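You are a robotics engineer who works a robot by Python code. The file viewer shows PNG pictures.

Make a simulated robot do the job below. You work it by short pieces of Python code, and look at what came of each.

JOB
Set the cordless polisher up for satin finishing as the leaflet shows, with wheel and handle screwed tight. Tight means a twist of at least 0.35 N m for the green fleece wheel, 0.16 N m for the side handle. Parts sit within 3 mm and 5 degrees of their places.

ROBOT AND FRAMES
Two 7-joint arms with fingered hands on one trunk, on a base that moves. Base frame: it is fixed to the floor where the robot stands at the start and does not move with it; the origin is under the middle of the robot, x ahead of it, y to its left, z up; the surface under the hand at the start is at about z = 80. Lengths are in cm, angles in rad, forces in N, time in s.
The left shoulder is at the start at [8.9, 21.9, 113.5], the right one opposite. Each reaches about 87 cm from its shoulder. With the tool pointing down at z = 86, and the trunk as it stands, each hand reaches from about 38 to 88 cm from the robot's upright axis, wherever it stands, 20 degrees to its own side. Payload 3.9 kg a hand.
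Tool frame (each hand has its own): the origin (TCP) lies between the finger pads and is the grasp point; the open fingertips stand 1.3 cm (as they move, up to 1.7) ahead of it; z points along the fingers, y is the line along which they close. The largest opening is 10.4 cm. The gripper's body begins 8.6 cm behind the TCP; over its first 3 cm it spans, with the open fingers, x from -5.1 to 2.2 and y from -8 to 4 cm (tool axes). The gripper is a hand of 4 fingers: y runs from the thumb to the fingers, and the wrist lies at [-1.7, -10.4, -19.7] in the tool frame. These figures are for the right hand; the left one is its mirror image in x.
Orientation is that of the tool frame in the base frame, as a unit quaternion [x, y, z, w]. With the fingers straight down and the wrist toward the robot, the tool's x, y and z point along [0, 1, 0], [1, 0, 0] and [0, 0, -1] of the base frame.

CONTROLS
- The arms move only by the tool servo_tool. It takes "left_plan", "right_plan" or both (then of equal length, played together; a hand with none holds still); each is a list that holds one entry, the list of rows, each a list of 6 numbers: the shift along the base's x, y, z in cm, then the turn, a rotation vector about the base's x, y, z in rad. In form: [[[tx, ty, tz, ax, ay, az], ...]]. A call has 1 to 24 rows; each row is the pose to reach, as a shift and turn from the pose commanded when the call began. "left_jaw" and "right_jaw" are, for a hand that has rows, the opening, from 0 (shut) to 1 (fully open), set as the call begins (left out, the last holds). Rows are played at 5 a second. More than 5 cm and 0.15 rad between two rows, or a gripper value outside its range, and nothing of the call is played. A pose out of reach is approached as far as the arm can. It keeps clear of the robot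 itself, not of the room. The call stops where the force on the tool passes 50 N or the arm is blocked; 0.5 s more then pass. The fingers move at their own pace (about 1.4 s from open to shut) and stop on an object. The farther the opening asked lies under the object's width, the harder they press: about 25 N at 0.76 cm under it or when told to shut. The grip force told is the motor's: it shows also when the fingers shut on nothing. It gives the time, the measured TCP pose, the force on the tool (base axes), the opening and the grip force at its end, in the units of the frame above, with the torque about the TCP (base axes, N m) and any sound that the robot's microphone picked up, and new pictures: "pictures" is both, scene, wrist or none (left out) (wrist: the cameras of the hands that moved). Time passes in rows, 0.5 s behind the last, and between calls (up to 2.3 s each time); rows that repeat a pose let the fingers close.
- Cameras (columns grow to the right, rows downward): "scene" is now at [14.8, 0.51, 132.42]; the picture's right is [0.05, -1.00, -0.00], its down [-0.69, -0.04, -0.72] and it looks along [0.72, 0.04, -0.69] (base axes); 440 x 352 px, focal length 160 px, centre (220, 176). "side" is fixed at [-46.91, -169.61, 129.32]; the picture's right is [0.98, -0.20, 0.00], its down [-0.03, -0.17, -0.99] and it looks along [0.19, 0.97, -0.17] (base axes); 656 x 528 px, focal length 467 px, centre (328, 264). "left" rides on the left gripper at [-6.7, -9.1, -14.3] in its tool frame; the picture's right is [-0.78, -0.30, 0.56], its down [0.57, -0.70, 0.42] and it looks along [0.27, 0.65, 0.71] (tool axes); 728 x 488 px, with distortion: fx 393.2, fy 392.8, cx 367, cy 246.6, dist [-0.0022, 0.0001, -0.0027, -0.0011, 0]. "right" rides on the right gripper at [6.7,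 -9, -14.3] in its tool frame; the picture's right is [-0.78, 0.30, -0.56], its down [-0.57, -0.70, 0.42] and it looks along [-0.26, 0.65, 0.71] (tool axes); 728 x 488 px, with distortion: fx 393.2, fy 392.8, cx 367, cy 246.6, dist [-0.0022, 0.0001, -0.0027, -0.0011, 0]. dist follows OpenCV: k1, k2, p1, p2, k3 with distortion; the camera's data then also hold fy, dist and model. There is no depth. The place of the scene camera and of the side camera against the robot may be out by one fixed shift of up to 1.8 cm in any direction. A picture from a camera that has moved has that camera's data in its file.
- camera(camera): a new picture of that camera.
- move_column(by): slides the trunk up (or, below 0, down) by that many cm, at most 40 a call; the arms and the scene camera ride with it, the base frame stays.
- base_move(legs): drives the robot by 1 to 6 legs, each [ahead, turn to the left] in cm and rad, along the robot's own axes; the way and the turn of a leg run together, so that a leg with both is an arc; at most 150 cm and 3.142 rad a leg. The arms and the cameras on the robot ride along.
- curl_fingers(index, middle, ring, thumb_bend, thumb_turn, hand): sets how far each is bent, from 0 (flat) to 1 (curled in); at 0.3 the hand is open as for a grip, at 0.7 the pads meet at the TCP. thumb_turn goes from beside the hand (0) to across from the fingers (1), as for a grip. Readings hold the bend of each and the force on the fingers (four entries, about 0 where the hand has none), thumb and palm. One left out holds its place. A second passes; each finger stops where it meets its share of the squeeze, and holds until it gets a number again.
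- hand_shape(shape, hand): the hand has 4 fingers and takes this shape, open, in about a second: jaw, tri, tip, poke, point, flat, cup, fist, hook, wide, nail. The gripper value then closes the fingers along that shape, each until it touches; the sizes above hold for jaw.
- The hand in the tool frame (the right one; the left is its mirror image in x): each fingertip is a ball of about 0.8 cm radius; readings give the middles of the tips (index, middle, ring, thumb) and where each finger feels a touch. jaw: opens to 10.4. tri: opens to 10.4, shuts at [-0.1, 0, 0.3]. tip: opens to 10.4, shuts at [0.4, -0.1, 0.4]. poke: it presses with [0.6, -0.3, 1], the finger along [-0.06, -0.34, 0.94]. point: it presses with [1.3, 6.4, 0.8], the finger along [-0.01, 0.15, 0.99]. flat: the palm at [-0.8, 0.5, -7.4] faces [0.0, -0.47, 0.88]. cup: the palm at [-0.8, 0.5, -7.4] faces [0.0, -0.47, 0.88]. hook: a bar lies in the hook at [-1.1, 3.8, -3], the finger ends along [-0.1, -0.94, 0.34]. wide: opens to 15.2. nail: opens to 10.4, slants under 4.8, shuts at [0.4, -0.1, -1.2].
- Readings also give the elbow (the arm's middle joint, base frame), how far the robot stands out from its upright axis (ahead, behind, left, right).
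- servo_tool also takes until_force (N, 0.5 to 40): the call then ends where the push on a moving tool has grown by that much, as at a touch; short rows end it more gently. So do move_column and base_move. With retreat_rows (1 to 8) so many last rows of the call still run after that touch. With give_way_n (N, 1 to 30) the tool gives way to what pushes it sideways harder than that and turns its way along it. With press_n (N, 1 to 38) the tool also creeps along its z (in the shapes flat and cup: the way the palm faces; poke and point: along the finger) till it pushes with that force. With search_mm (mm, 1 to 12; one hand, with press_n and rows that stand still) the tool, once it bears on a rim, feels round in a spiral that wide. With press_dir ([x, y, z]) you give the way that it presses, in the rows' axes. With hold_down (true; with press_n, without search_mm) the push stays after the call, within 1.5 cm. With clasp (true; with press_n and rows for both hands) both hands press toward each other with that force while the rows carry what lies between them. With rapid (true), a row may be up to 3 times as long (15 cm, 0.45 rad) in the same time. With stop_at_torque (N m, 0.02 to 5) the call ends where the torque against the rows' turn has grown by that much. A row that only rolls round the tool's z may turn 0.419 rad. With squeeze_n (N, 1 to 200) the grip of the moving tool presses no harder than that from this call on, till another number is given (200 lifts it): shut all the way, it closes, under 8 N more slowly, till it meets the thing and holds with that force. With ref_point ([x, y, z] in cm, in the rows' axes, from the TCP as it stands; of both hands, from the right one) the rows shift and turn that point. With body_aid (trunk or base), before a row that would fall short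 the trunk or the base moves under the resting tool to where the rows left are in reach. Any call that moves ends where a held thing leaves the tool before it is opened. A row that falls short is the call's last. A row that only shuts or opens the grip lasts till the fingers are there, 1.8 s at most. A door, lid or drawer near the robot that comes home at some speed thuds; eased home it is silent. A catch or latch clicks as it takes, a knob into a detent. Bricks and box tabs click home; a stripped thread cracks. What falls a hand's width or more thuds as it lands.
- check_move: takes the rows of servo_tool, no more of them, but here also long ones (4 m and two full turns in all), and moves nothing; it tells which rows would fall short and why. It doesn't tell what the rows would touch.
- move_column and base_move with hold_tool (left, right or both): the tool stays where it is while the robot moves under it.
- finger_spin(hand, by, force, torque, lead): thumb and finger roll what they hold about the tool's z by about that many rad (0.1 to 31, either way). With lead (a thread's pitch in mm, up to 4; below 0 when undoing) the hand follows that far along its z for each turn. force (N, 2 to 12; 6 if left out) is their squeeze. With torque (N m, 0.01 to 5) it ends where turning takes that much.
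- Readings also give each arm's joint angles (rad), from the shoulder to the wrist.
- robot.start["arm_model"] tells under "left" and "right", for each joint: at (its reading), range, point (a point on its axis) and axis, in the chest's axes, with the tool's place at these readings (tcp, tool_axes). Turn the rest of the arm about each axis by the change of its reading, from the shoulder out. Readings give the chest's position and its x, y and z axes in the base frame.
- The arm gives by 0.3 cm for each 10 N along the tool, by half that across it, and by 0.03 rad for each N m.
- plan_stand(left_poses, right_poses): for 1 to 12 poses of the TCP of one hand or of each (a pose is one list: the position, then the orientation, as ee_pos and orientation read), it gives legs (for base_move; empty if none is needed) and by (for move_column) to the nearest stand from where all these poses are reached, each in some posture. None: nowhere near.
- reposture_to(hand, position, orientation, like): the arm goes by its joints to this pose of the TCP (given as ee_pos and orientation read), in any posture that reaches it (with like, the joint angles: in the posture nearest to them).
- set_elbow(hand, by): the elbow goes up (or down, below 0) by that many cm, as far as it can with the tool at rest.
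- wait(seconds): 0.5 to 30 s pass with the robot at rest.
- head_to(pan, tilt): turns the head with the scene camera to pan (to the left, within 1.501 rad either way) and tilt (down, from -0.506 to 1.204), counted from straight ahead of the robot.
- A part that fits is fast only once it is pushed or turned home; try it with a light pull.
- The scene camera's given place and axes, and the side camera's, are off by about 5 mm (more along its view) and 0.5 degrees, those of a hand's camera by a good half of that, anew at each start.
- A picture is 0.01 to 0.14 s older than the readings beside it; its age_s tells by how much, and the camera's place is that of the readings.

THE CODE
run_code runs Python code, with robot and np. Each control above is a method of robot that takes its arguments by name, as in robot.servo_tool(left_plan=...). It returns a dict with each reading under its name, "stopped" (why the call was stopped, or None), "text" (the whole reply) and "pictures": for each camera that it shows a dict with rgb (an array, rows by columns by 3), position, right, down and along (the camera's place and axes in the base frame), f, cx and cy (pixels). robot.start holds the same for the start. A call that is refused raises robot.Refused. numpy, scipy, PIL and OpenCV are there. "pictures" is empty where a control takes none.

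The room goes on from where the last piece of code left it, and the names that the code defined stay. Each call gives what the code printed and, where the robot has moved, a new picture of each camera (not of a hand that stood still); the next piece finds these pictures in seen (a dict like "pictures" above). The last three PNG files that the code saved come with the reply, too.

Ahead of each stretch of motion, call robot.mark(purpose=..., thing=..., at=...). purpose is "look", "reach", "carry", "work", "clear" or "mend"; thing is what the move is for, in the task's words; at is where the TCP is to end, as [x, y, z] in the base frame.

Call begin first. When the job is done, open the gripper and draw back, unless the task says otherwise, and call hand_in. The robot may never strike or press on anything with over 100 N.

Request:
begin()

```text
The code runs in /workdir/runs/start0.
clock: 0.0
left_ee_pos: [53.19, 8.27, 114.34]
left_orientation: [0.707, 0.707, -0.001, 0.0]
left_force: [-0.3, -0.7, 0.5]
left_wrist_torque: [0.0, 0.01, 0.02]
left_opening: 10.36
left_grasp_force: 0.0
left_shape: jaw
left_bend: [0.3, 0.3, 0.3, 0.3, 0.98]
left_finger forces: [0.0, 0.0, 0.1, 0.0, 0.1, 0.0]
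left_fingertips: [[-1.21, 5.93, 0.3], [1.12, 5.99, 0.38], [3.48, 6.07, -0.05], [-0.07, -5.93, 0.24]]
left_joint angles: [1.236, 0.796, -0.546, 2.101, 1.042, -2.011, 1.173]
left_elbow: [34.14, 35.74, 111.56]
right_ee_pos: [52.52, -30.47, 116.42]
right_orientation: [0.707, 0.707, 0.0, 0.0]
right_force: [-0.5, 0.0, 0.3]
right_wrist_torque: [0.0, 0.0, -0.01]
right_opening: 10.38
right_grasp_force: 0.0
right_shape: jaw
right_bend: [0.3, 0.3, 0.3, 0.3, 0.98]
right_finger forces: [0.1, 0.0, 0.1, 0.0, 0.0, 0.1]
right_fingertips: [[1.19, 5.92, 0.31], [-1.11, 5.96, 0.41], [-3.46, 5.89, 0.01], [0.07, -6.03, 0.1]]
right_joint angles: [0.827, 1.056, 0.037, 2.082, 1.141, -2.009, 0.67]
right_elbow: [26.01, -44.73, 107.37]
trunk travel left (down, up): [-57.5, 36.5]
robot x, y, heading: [0.16, 0.2, 0.001]
stands out: [61.0, 23.5, 43.1, 52.8]
chest position: [0.1, 0.1, 112.25]
chest axes: [[1.0, 0.0, -0.0002], [0.0, 1.0, 0.0001], [0.0002, -0.0001, 1.0]]
head pan, tilt: [0.052, 0.763]
at 0 s; pictures: scene, right, left, side
```

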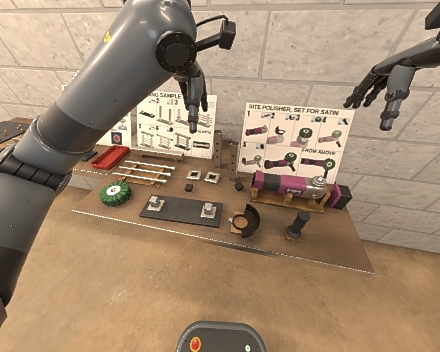

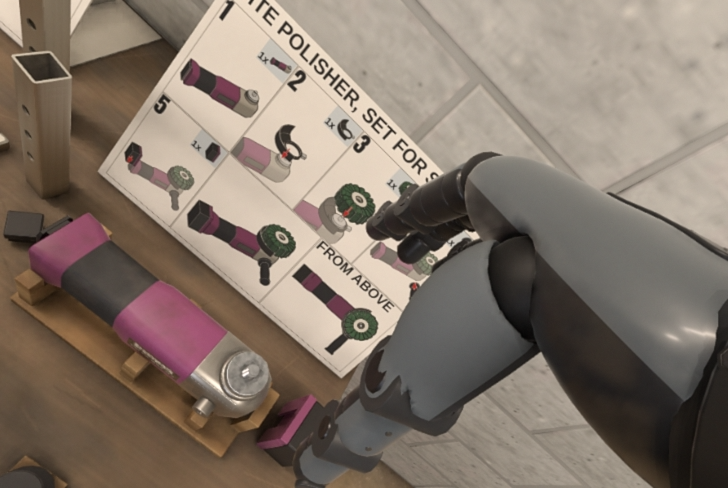

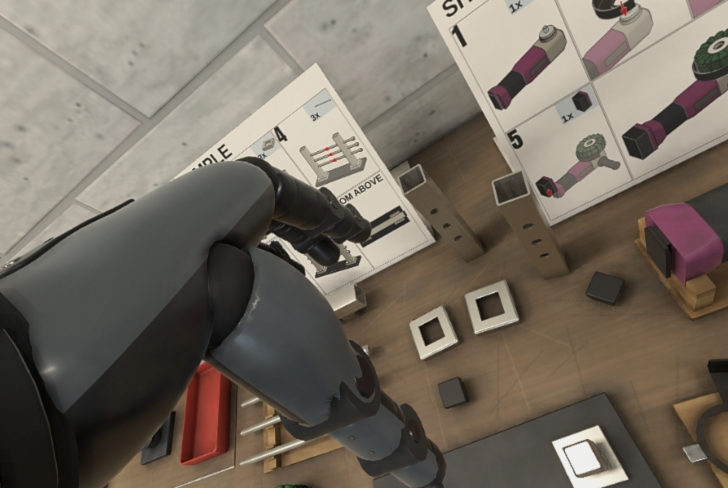

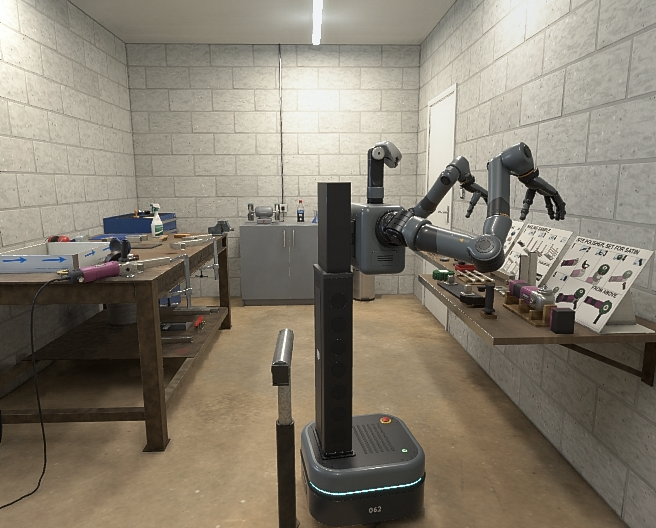

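```python
import numpy as np, cv2
from PIL import Image
print(robot.start.keys())
P=robot.start['pictures']
for k,v in P.items():
    print(k,{kk:(vv if kk!='rgb' else vv.shape) for kk,vv in v.items()})
def crop(p,x0,y0,x1,y1,s,name):
    im=Image.fromarray(np.asarray(p['rgb'] if isinstance(p,dict) else p).astype(np.uint8)).crop((x0,y0,x1,y1))
    im=im.resize((int((x1-x0)*s),int((y1-y0)*s)),Image.LANCZOS); im.save(name); return im
crop(P['scene'],80,80,380,280,5,'a.png')
crop(P['right'],80,0,480,400,3.2,'b.png')
crop(P['left'],400,0,728,260,4,'c.png')
print(robot.start['arm_model'])
```

```text
dict_keys(['stopped', 'text', 'clock', 'left_ee_pos', 'left_orientation', 'left_force', 'left_wrist_torque', 'left_opening', 'left_grasp_force', 'left_shape', 'left_bend', 'left_finger forces', 'left_fingertips', 'left_joint angles', 'left_elbow', 'right_ee_pos', 'right_orientation', 'right_force', 'right_wrist_torque', 'right_opening', 'right_grasp_force', 'right_shape', 'right_bend', 'right_finger forces', 'right_fingertips', 'right_joint angles', 'right_elbow', 'trunk travel left (down, up)', 'robot x, y, heading', 'stands out', 'chest position', 'chest axes', 'head pan, tilt', 'pictures', 'arm_model'])
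scene {'position': array([ 14.8 ,   0.51, 132.42]), 'right': array([ 5.270e-02, -9.986e-01, -1.000e-04]), 'down': array([-0.6906, -0.0364, -0.7224]), 'along': array([ 0.7213,  0.0381, -0.6915]), 'f': 160.0, 'cx': 220.0, 'cy': 176.0, 'age_s': 0.044, 'rgb': (352, 440, 3)}
right {'position': array([ 43.45, -23.74, 130.73]), 'right': array([ 0.296 , -0.7759,  0.557 ]), 'down': array([-0.7017, -0.5724, -0.4243]), 'along': array([ 0.6481, -0.2653, -0.7139]), 'f': 393.2, 'cx': 367.0, 'cy': 246.6, 'fy': 392.8, 'dist': array([-0.0022,  0.0001, -0.0027, -0.0011,  0.    ]), 'model': 'radial', 'age_s': 0.03, 'rgb': (488, 728, 3)}
left {'position': array([ 43.94,   1.62, 128.58]), 'right': array([-0.2964, -0.7759, -0.5569]), 'down': array([-0.7021,  0.5723, -0.4237]), 'along': array([ 0.6475,  0.2654, -0.7144]), 'f': 393.2, 'cx': 367.0, 'cy': 246.6, 'fy': 392.8, 'dist': array([-0.0022,  0.0001, -0.0027, -0.0011,  0.    ]), 'model': 'radial', 'age_s': 0.024, 'rgb': (488, 728, 3)}
side {'position': array([ -46.91, -169.61,  129.32]), 'right': array([ 0.9807, -0.1956,  0.    ]), 'down': array([-0.0337, -0.1689, -0.9851]), 'along': array([ 0.1927,  0.966 , -0.1723]), 'f': 466.6, 'cx': 328.0, 'cy': 264.0, 'age_s': 0.035, 'rgb': (528, 656, 3)}
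{'left': {'at': [1.23517, 0.79552, -0.54576, 2.10068, 1.04231, -2.0101, 1.17286], 'range': [[-1.15192, 2.96706], [-0.40143, 2.56563], [-2.56563, 2.56563], [0.03491, 2.51327], [-2.86234, 2.86234], [-2.00713, 2.00713], [-3.00197, 3.00197]], 'point': [[6.98, 15.36, 0.01], [8.92, 21.9, 1.32], [16.12, 26.59, 0.14], [34.47, 35.58, -0.95], [37.64, 26.89, 5.55], [42.73, 9.94, 21.73], [46.04, 9.94, 17.34]], 'axis': [[0.0001, -0.9554, -0.2955], [0.3291, -0.279, 0.9021], [-0.8307, -0.5399, 0.1361], [0.2131, -0.534, -0.8182], [-0.0241, 0.8343, -0.5508], [-0.7361, -0.3876, -0.5549], [-0.602, 0.0, 0.7985]], 'slides': [False, False, False, False, False, False, False], 'tcp': [53.18, 8.26, 2.08], 'tool_axes': [[-0.0001, 1.0, -0.0001], [1.0, 0.0001, 0.0002], [0.0002, -0.0001, -1.0]]}, 'right': {'at': [0.82781, 1.05523, 0.03683, 2.08165, 1.14057, -2.0087, 0.67108], 'range': [[-1.15192, 2.96706], [-0.40143, 2.56563], [-2.56563, 2.56563], [0.03491, 2.51327], [-2.86234, 2.86234], [-2.00713, 2.00713], [-3.00197, 3.00197]], 'point': [[6.98, -15.35, 0.01], [8.49, -22.1, 0.64], [13.14, -29.05, -1.68], [25.96, -44.66, -4.94], [31.7, -40.31, 3.78], [41.98, -32.08, 23.82], [45.29, -32.08, 19.43]], 'axis': [[-0.0001, -0.9553, 0.2956], [-0.6764, -0.2177, -0.7036], [0.5363, -0.8004, -0.2679], [-0.5294, -0.5662, 0.6318], [0.3113, 0.5631, 0.7655], [0.4965, -0.7832, 0.3743], [0.6019, -0.0001, -0.7986]], 'slides': [False, False, False, False, False, False, False], 'tcp': [52.42, -30.4, 4.17], 'tool_axes': [[0.0001, 1.0, -0.0001], [1.0, -0.0001, 0.0001], [0.0001, -0.0001, -1.0]]}}
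at 0 s; pictures: a.png, b.png, c.png
```

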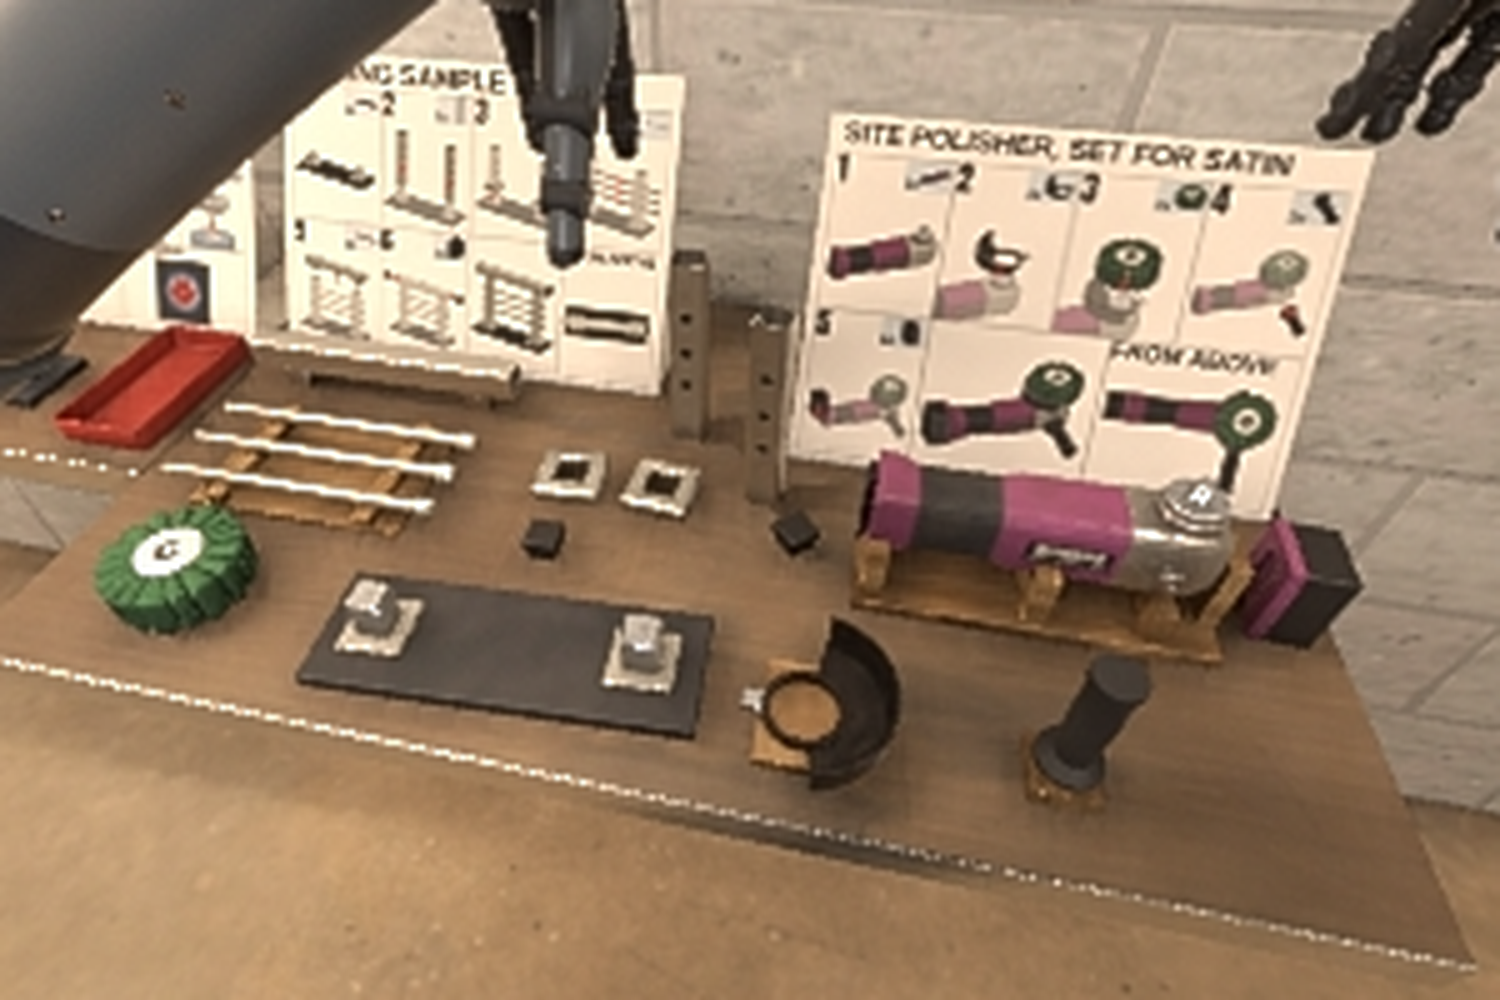

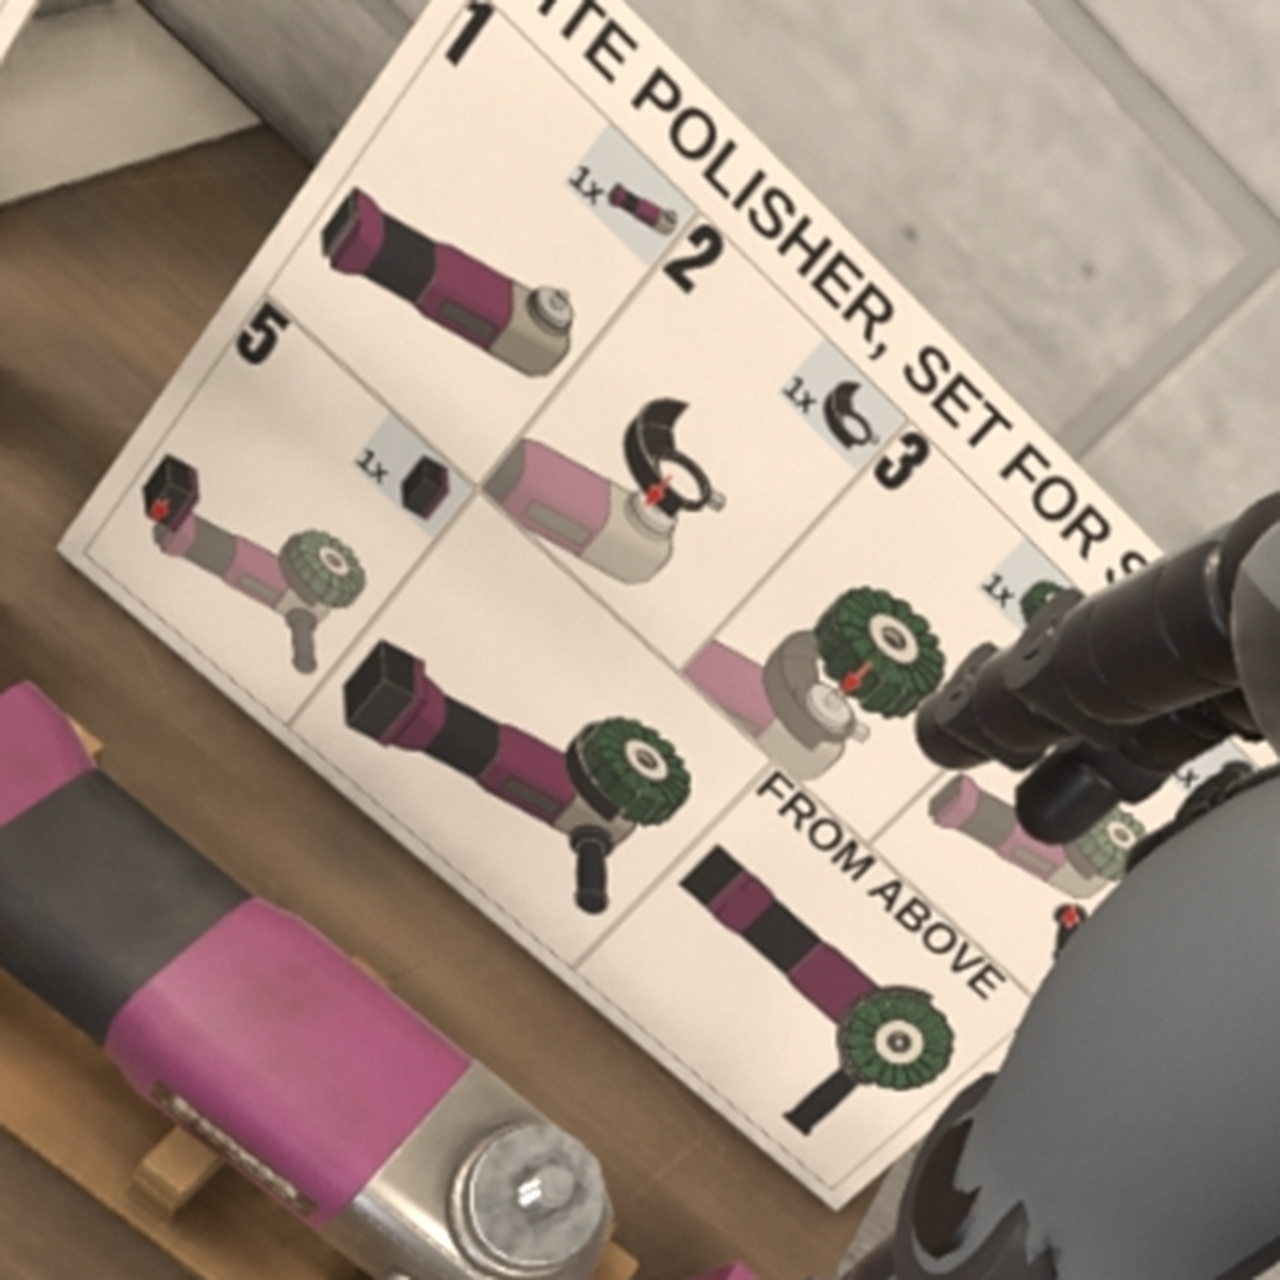

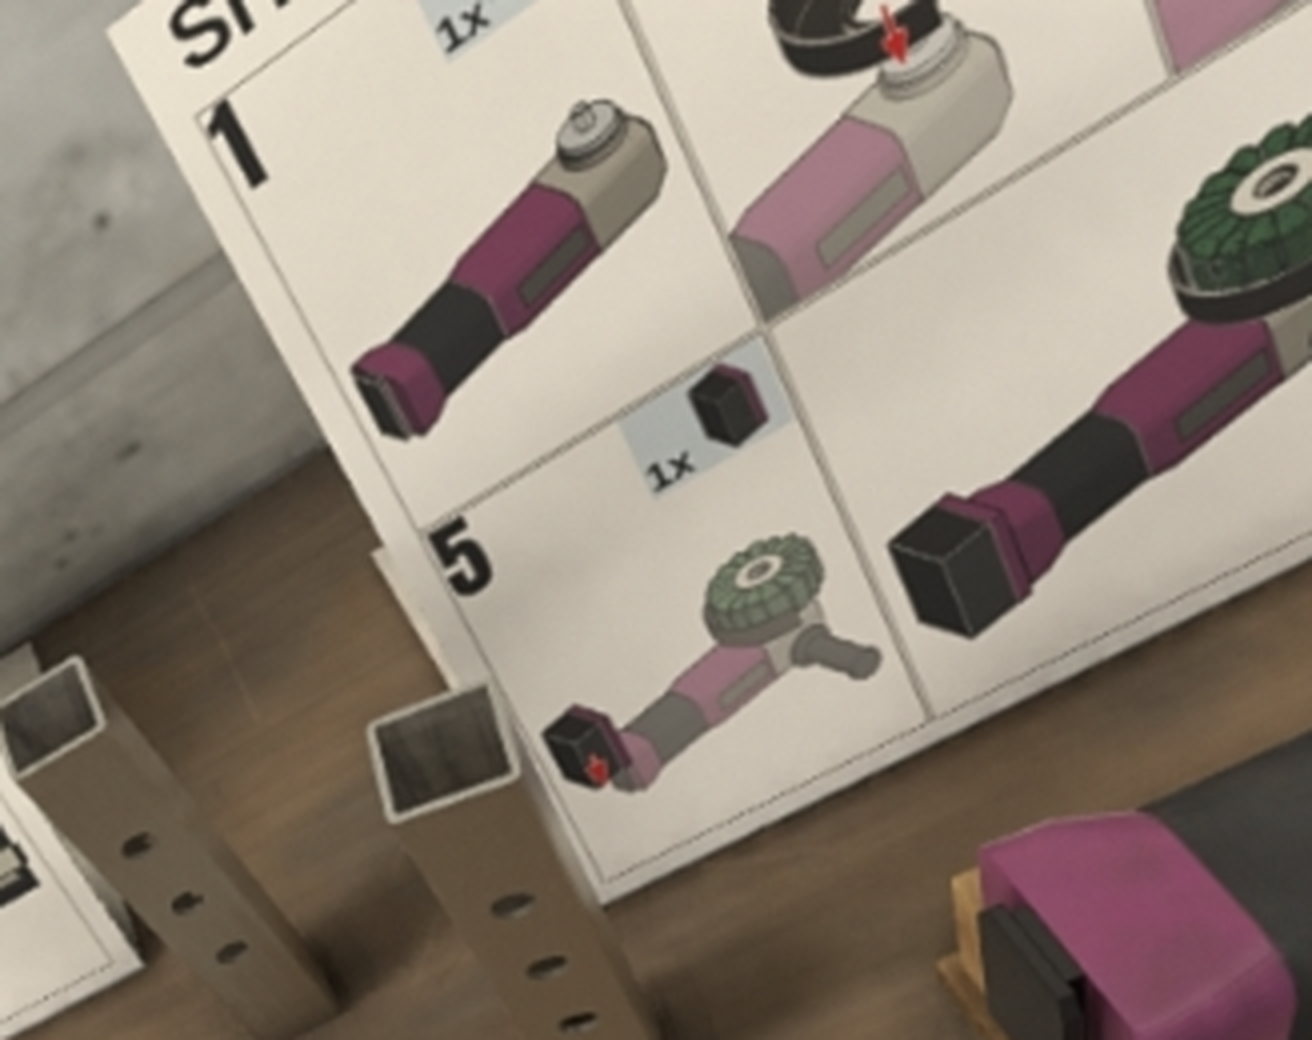

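```python
from scipy.spatial.transform import Rotation as Rot
def avgcam(name,n=6):
    ims=[];p=None
    for i in range(n):
        r=robot.camera(camera=name); p=r['pictures'][name]; ims.append(p['rgb'].astype(float))
    p=dict(p); p['rgb']=np.clip(np.mean(ims,0)+.5,0,255).astype(np.uint8); return p
def ray(p,u,v):
    fx=p['f'];fy=p.get('fy',fx)
    x=(u-p['cx'])/fx;y=(v-p['cy'])/fy
    if 'dist' in p:
        K=np.array([[fx,0,p['cx']],[0,fy,p['cy']],[0,0,1]])
        x,y=cv2.undistortPoints(np.array([[[u,v]]],float),K,np.array(p['dist']))[0,0]
    d=x*np.array(p['right'])+y*np.array(p['down'])+np.array(p['along'])
    return np.array(p['position'],float),d/np.linalg.norm(d)
def proj(p,X):
    X=np.atleast_2d(X)-p['position']
    x=X@p['right'];y=X@p['down'];z=X@p['along'];x=x/z;y=y/z
    if 'dist' in p:
        k1,k2,p1,p2,k3=p['dist'];r2=x*x+y*y;f=1+k1*r2+k2*r2*r2
        x,y=x*f+2*p1*x*y+p2*(r2+2*x*x),y*f+p1*(r2+2*y*y)+2*p2*x*y
    return np.c_[p['f']*x+p['cx'],p.get('fy',p['f'])*y+p['cy']]
def onz(p,u,v,z):
    o,d=ray(p,u,v);return o+d*(z-o[2])/d[2]
def tri(*obs):
    A=np.zeros((3,3));b=np.zeros(3);R=[]
    for p,u,v in obs:
        o,d=ray(p,u,v);M=np.eye(3)-np.outer(d,d);A+=M;b+=M@o;R.append((o,M))
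    X=np.linalg.solve(A,b);return X.round(2),[round(float(np.linalg.norm(M@(X-o))),2) for o,M in R]
S0={k:avgcam(k) for k in ['scene','side','left','right']}
def grid(p,x0,y0,x1,y1,s,name,step=10):
    im=np.array(crop(p,x0,y0,x1,y1,s,name))
    for x in range((x0//step+1)*step,x1,step):
        X=int((x-x0+.5)*s); cv2.line(im,(X,0),(X,10),(255,255,0),1); cv2.putText(im,str(x),(X-12,22),0,.4,(255,255,0),1)
        for y in range((y0//step+1)*step,y1,step):
            Y=int((y-y0+.5)*s); cv2.circle(im,(X,Y),1,(0,255,255),-1)
    for y in range((y0//step+1)*step,y1,step):
        Y=int((y-y0+.5)*s); cv2.line(im,(0,Y),(10,Y),(255,255,0),1); cv2.putText(im,str(y),(12,Y+4),0,.4,(255,255,0),1)
    Image.fromarray(im).save(name)
# leaflet rectification (right cam)
src=np.float32([[98.5,171],[341,378],[228+0,-6],[0,0]])
grid(S0['right'],0,180,360,488,4,'a.png',20)
grid(S0['side'],410,210,656,360,6,'b.png',10)
grid(S0['scene'],210,150,370,260,9,'c.png',10)
```

```text
at 0 s; pictures: a.png, b.png, c.png
```

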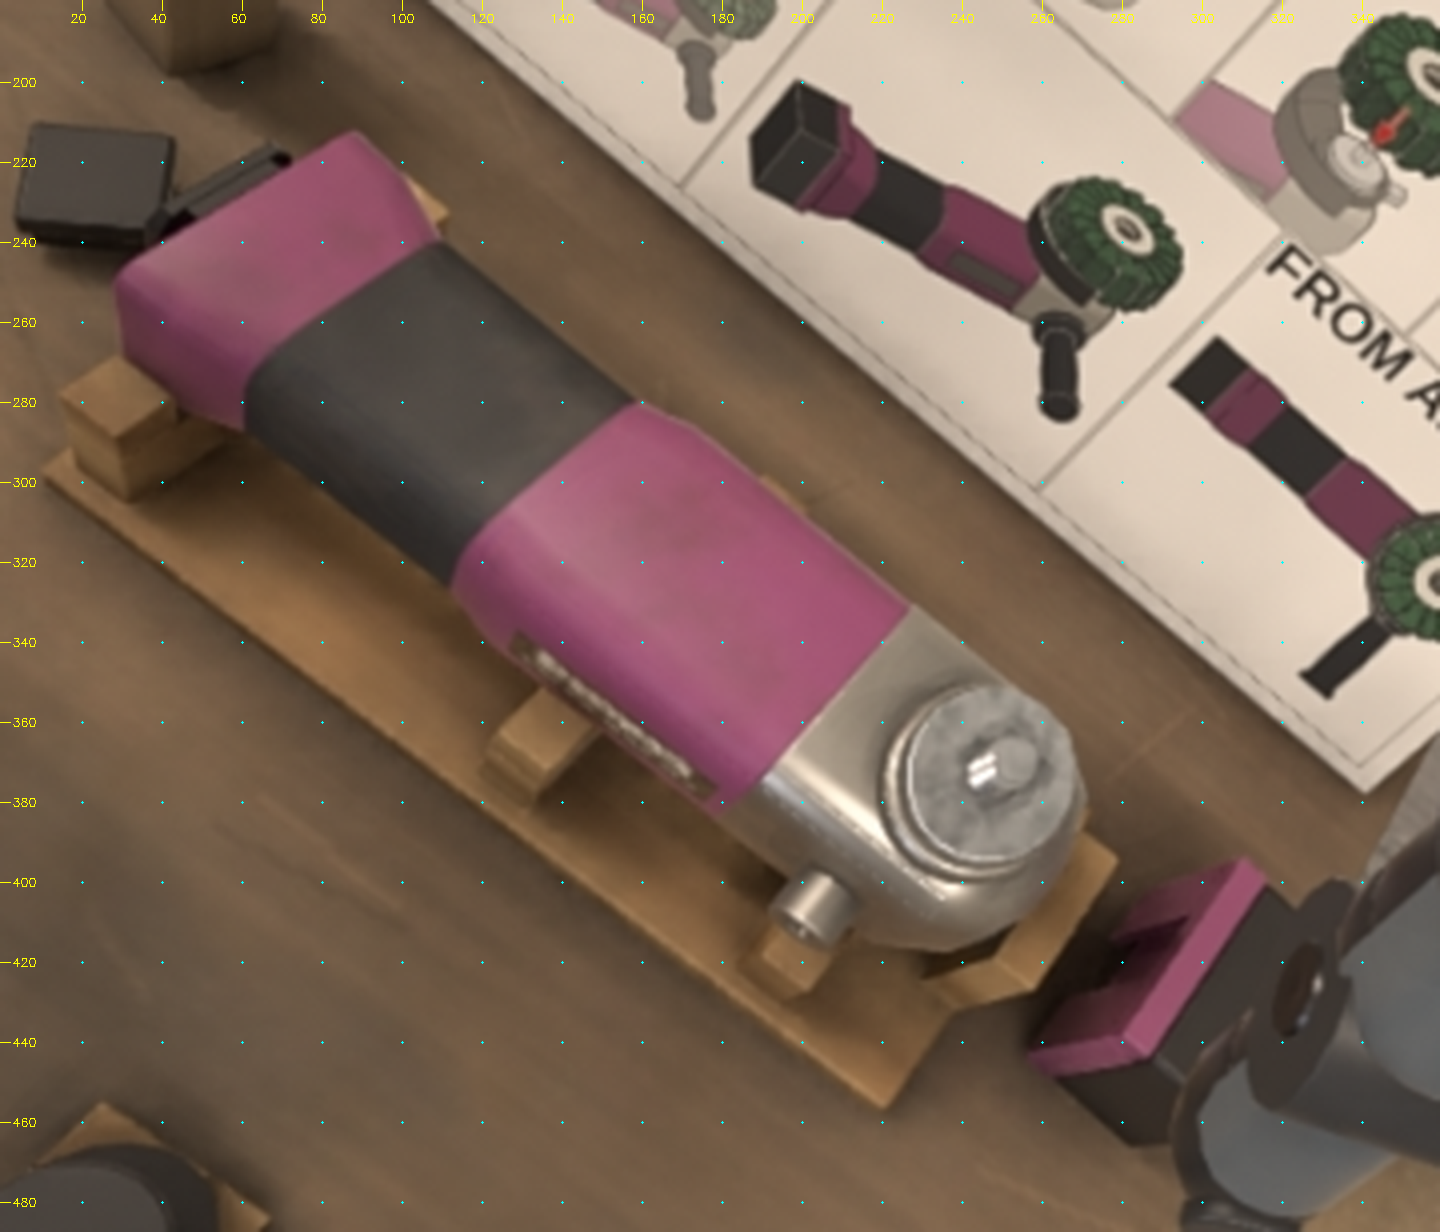

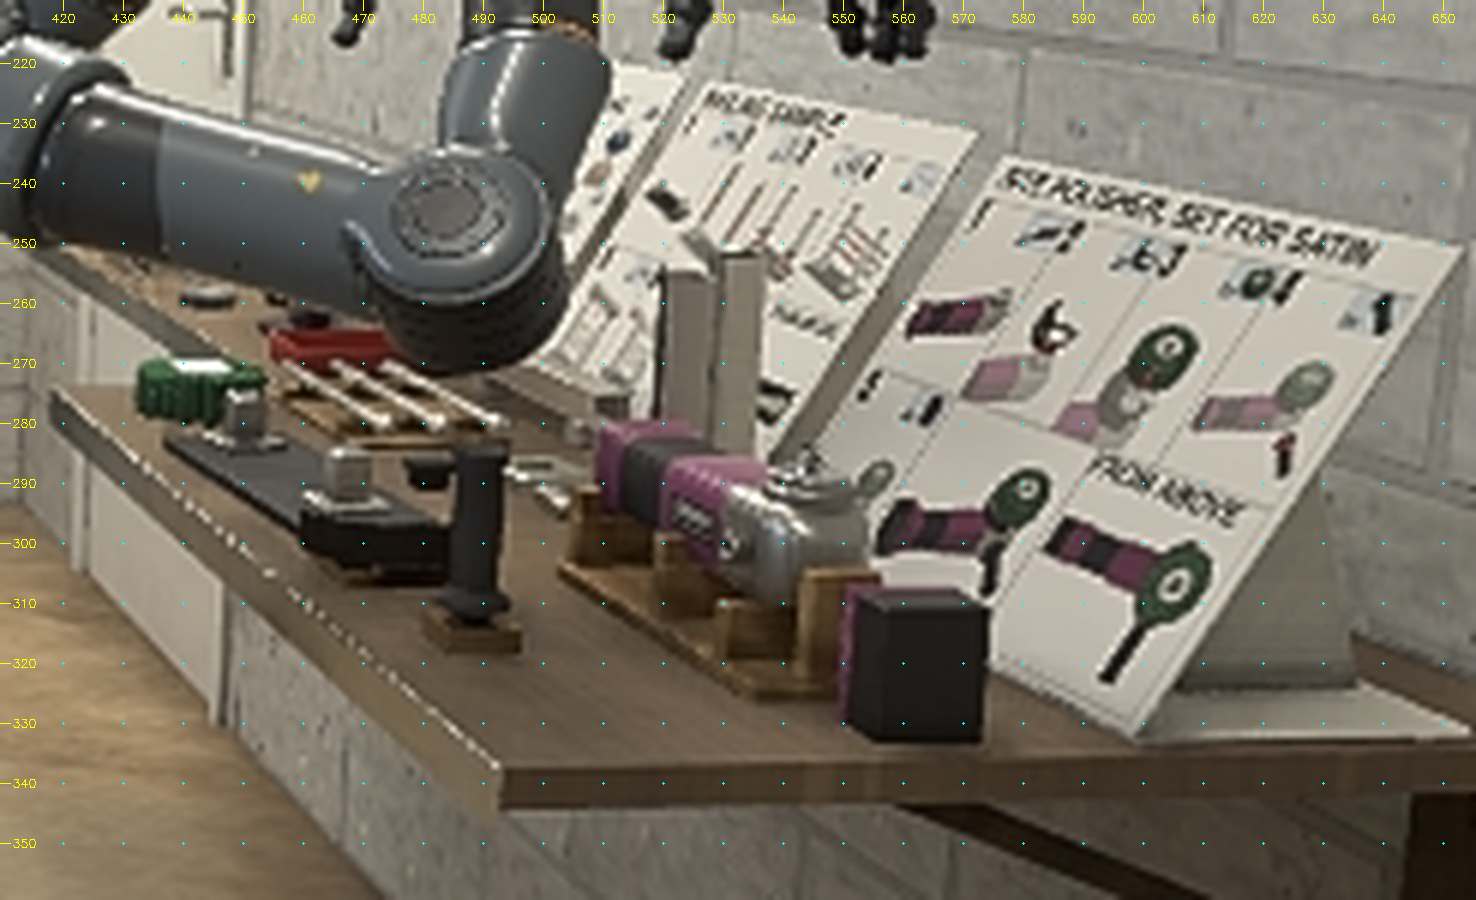

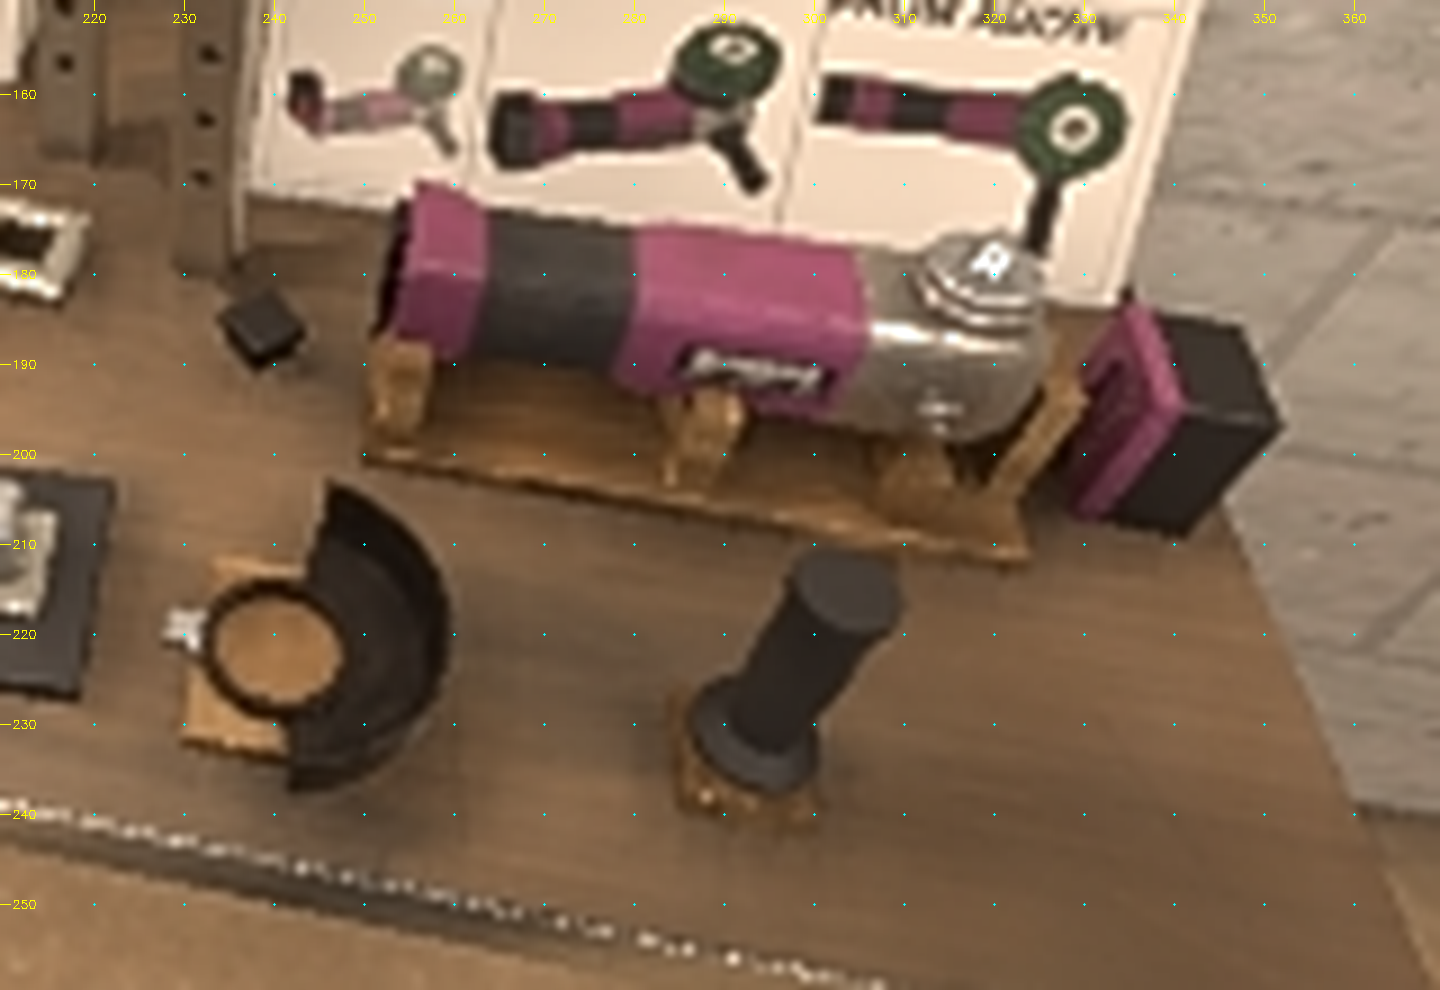

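```python
sc,sd,L,R=S0['scene'],S0['side'],S0['left'],S0['right']
print('leaf BL',tri((R,98.5,171),(L,551,226)),tri((R,98.5,171),(sc,237,170.5)))
print('leaf BR',tri((R,341,377.5),(sc,333.5,183.5)),tri((R,341,377.5),(sd,598.5,332.5)))
print('spindle top',tri((R,253.5,369.5),(sd,544.5,284)),tri((R,253.5,369.5),(sc,320,176.5)))
print('boss',tri((R,199,409),(sd,531.3,300)),tri((R,199,409),(sc,314,195.5)))
print('cradle corner FR',tri((R,220,456),(sc,323.5,211.5)),tri((R,220,456),(sd,534,325)), onz(R,220,456,80.6))
print('cradle corner FL',tri((R,11,299.5),(sc,250,200.5)),tri((R,11,299.5),(sd,502.5,304)),onz(R,11,299.5,80.6),onz(L,692.5,318,80.6))
print('handle top',tri((sc,304,215),(sd,489.5,284)))
print('table corner',tri((sc,375.5,273.5),(sd,492.5,337.5)))
print('wheel top',tri((sc,113.5,190),(sd,443,270.5)))
print('guard ring',onz(sc,240,221.5,82.5))
print('batt top corner',tri((R,285,441),(sc,340,195.5)),tri((R,285,441),(sd,550.5,307)))
grid(L,520,120,728,488,4,'a.png',20)
# rectification of leaflet
A=tri((R,98.5,171),(L,551,226))[0];
TL=tri((L,427.5,8),(sc,246,102.5),(sd,576.5,235));print(TL)
TR=tri((sc,355,110),(sd,654,250.5));print(TR)
```

```text
leaf BL (array([72.36, -4.98, 79.59]), [0.36, 0.36]) (array([72.53, -4.94, 80.68]), [0.46, 0.46])
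leaf BR (array([ 64.68, -45.61,  82.62]), [0.02, 0.02]) (array([ 65.38, -46.19,  81.93]), [0.41, 0.41])
spindle top (array([ 55.66, -31.61,  95.18]), [0.15, 0.15]) (array([ 55.82, -31.6 ,  94.51]), [0.11, 0.11])
boss (array([ 52.07, -30.13,  89.39]), [0.22, 0.22]) (array([ 51.87, -30.09,  89.21]), [0.07, 0.07])
cradle corner FR (array([ 50.19, -35.61,  82.4 ]), [0.06, 0.06]) (array([ 50.22, -35.59,  82.27]), [0.03, 0.03]) [ 50.47943417 -36.00994219  80.6       ]
cradle corner FL (array([54.69, -9.57, 80.98]), [0.24, 0.24]) (array([ 54.11, -10.24,  82.73]), [0.03, 0.03]) [54.61060562 -9.65968448 80.6       ] [54.30133246 -8.87457738 80.6       ]
handle top (array([ 40.99, -21.75,  93.61]), [0.19, 0.19])
table corner (array([ 30.77, -42.57,  81.47]), [0.14, 0.14])
wheel top (array([53.85, 43.71, 85.85]), [0.36, 0.36])
guard ring [44.38083985 -4.89283563 82.5       ]
batt top corner (array([ 52.97, -39.59,  88.55]), [0.17, 0.17]) (array([ 52.97, -39.23,  89.29]), [0.08, 0.08])
(array([ 86.2 ,  -6.81, 107.67]), [1.33, 0.22, 1.12])
(array([ 80.34, -48.71, 108.19]), [0.31, 0.31])
at 0 s; pictures: a.png
```

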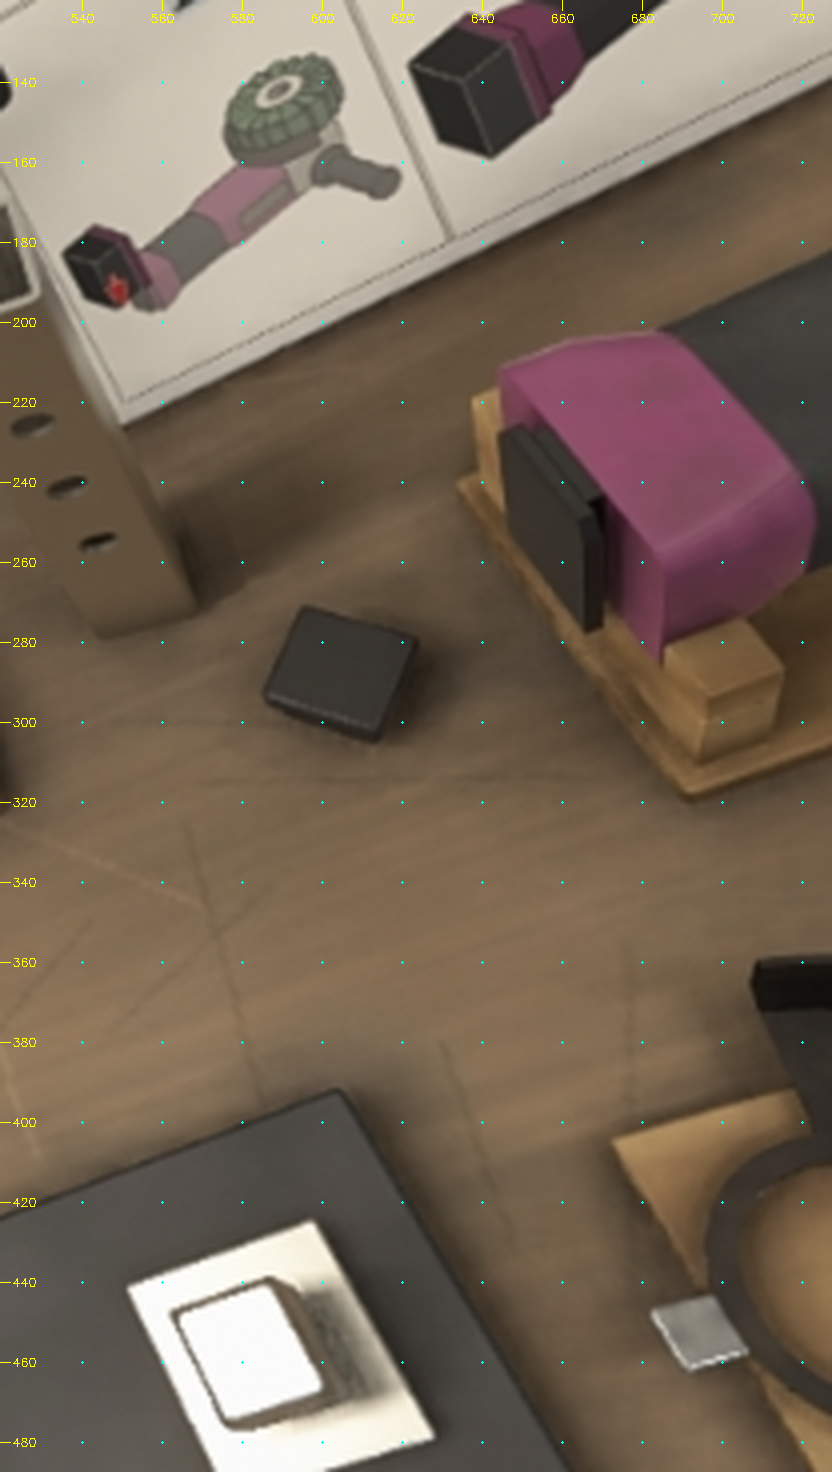

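```python
AM=robot.start['arm_model']
def fk(hand,q,full=False):
    m=AM[hand];Rm=np.eye(3);t=np.zeros(3);pts=[];axs=[]
    for i in range(7):
        a=np.array(m['axis'][i]);a=a/np.linalg.norm(a);p=np.array(m['point'][i])
        pts.append(Rm@p+t);axs.append(Rm@a)
        Ri=Rot.from_rotvec(a*(q[i]-m['at'][i])).as_matrix()
        t=t+Rm@(p-Ri@p);Rm=Rm@Ri
    pos=Rm@np.array(m['tcp'])+t;Rt=Rm@np.array(m['tool_axes']).T
    return (pos,Rt,np.array(pts),np.array(axs)) if full else (pos,Rt)
print(fk('right',robot.start['right_joint angles'],True))
# leaflet rectification by homography
def rect(p,pts,name,W=1500,H=1080):
    dst=np.float32([[0,H],[W,H],[W,0],[0,0]])
    M=cv2.getPerspectiveTransform(np.float32(pts),dst)
    Image.fromarray(cv2.warpPerspective(p['rgb'],M,(W,H),flags=cv2.INTER_CUBIC)).save(name);return M
BL=np.array([72.4,-5.0,80.0]);BR=onz(R,341,377.5,80.0);print(BR,np.linalg.norm(BR-BL))
ex=(BR-BL)/np.linalg.norm(BR-BL);nb=np.array([-ex[1],ex[0],0])
# find lean from left edge of the sheet in the right picture
best=None
for a in np.arange(15,40,.1):
    up=nb*np.sin(np.radians(a))+np.array([0,0,np.cos(np.radians(a))])
    o,d=ray(R,213.5,0);n=np.cross(BL-o,d);n/=np.linalg.norm(n);e=abs(n@up)
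    if best is None or e<best[0]:best=(e,a,up)
print(best);up=best[2]
C=np.array([BL,BR,BR+30*up,BL+30*up])
rect(R,proj(R,C),'a.png');rect(L,proj(L,C),'b.png')
print('bench leg',onz(sd,157,450,0),'base',onz(sd,365,515,5))
print(ray(sd,285,333),ray(sd,281,370))
```

```text
(array([ 52.39965143, -30.42871472,   4.1468768 ]), array([[-3.74695129e-04,  9.99999729e-01, -6.49377154e-04],
       [ 9.99998988e-01,  3.73788683e-04, -1.38001227e-03],
       [-1.37977915e-03, -6.49903561e-04, -9.99998847e-01]]), array([[ 6.98000000e+00, -1.53500000e+01,  1.00000000e-02],
       [ 8.48887079e+00, -2.21003615e+01,  6.38831449e-01],
       [ 1.31320346e+01, -2.90551990e+01, -1.68036334e+00],
       [ 2.59375947e+01, -4.46771907e+01, -4.93967381e+00],
       [ 3.16826004e+01, -4.03253036e+01,  3.77608710e+00],
       [ 4.19751786e+01, -3.20885039e+01,  2.38068351e+01],
       [ 4.52818878e+01, -3.20925566e+01,  1.94143576e+01]]), array([[-1.00001127e-04, -9.55310766e-01,  2.95603331e-01],
       [-6.77008804e-01, -2.17541917e-01, -7.03089321e-01],
       [ 5.35504706e-01, -8.00946784e-01, -2.67803957e-01],
       [-5.29565788e-01, -5.65485545e-01,  6.32286465e-01],
       [ 3.11852355e-01,  5.63387957e-01,  7.65076545e-01],
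       [ 4.96472440e-01, -7.83151145e-01,  3.74418750e-01],
       [ 6.01287617e-01, -8.37140222e-04, -7.99032228e-01]]))
[ 65.84534494 -46.77610546  80.        ] 42.28719061981706
(np.float64(0.00026675861160108875), np.float64(29.39999999999995), array([ 0.48497067, -0.07609171,  0.87121381]))
bench leg [-88.1425232   52.49413604   0.        ] base [ -2.23633075 -17.42166524   5.        ]
(array([ -46.91, -169.61,  129.32]), array([ 0.09589439,  0.94481493, -0.31325552])) (array([ -46.91, -169.61,  129.32]), array([ 0.08371295,  0.91936464, -0.38439667]))
at 0 s; pictures: a.png, b.png
```

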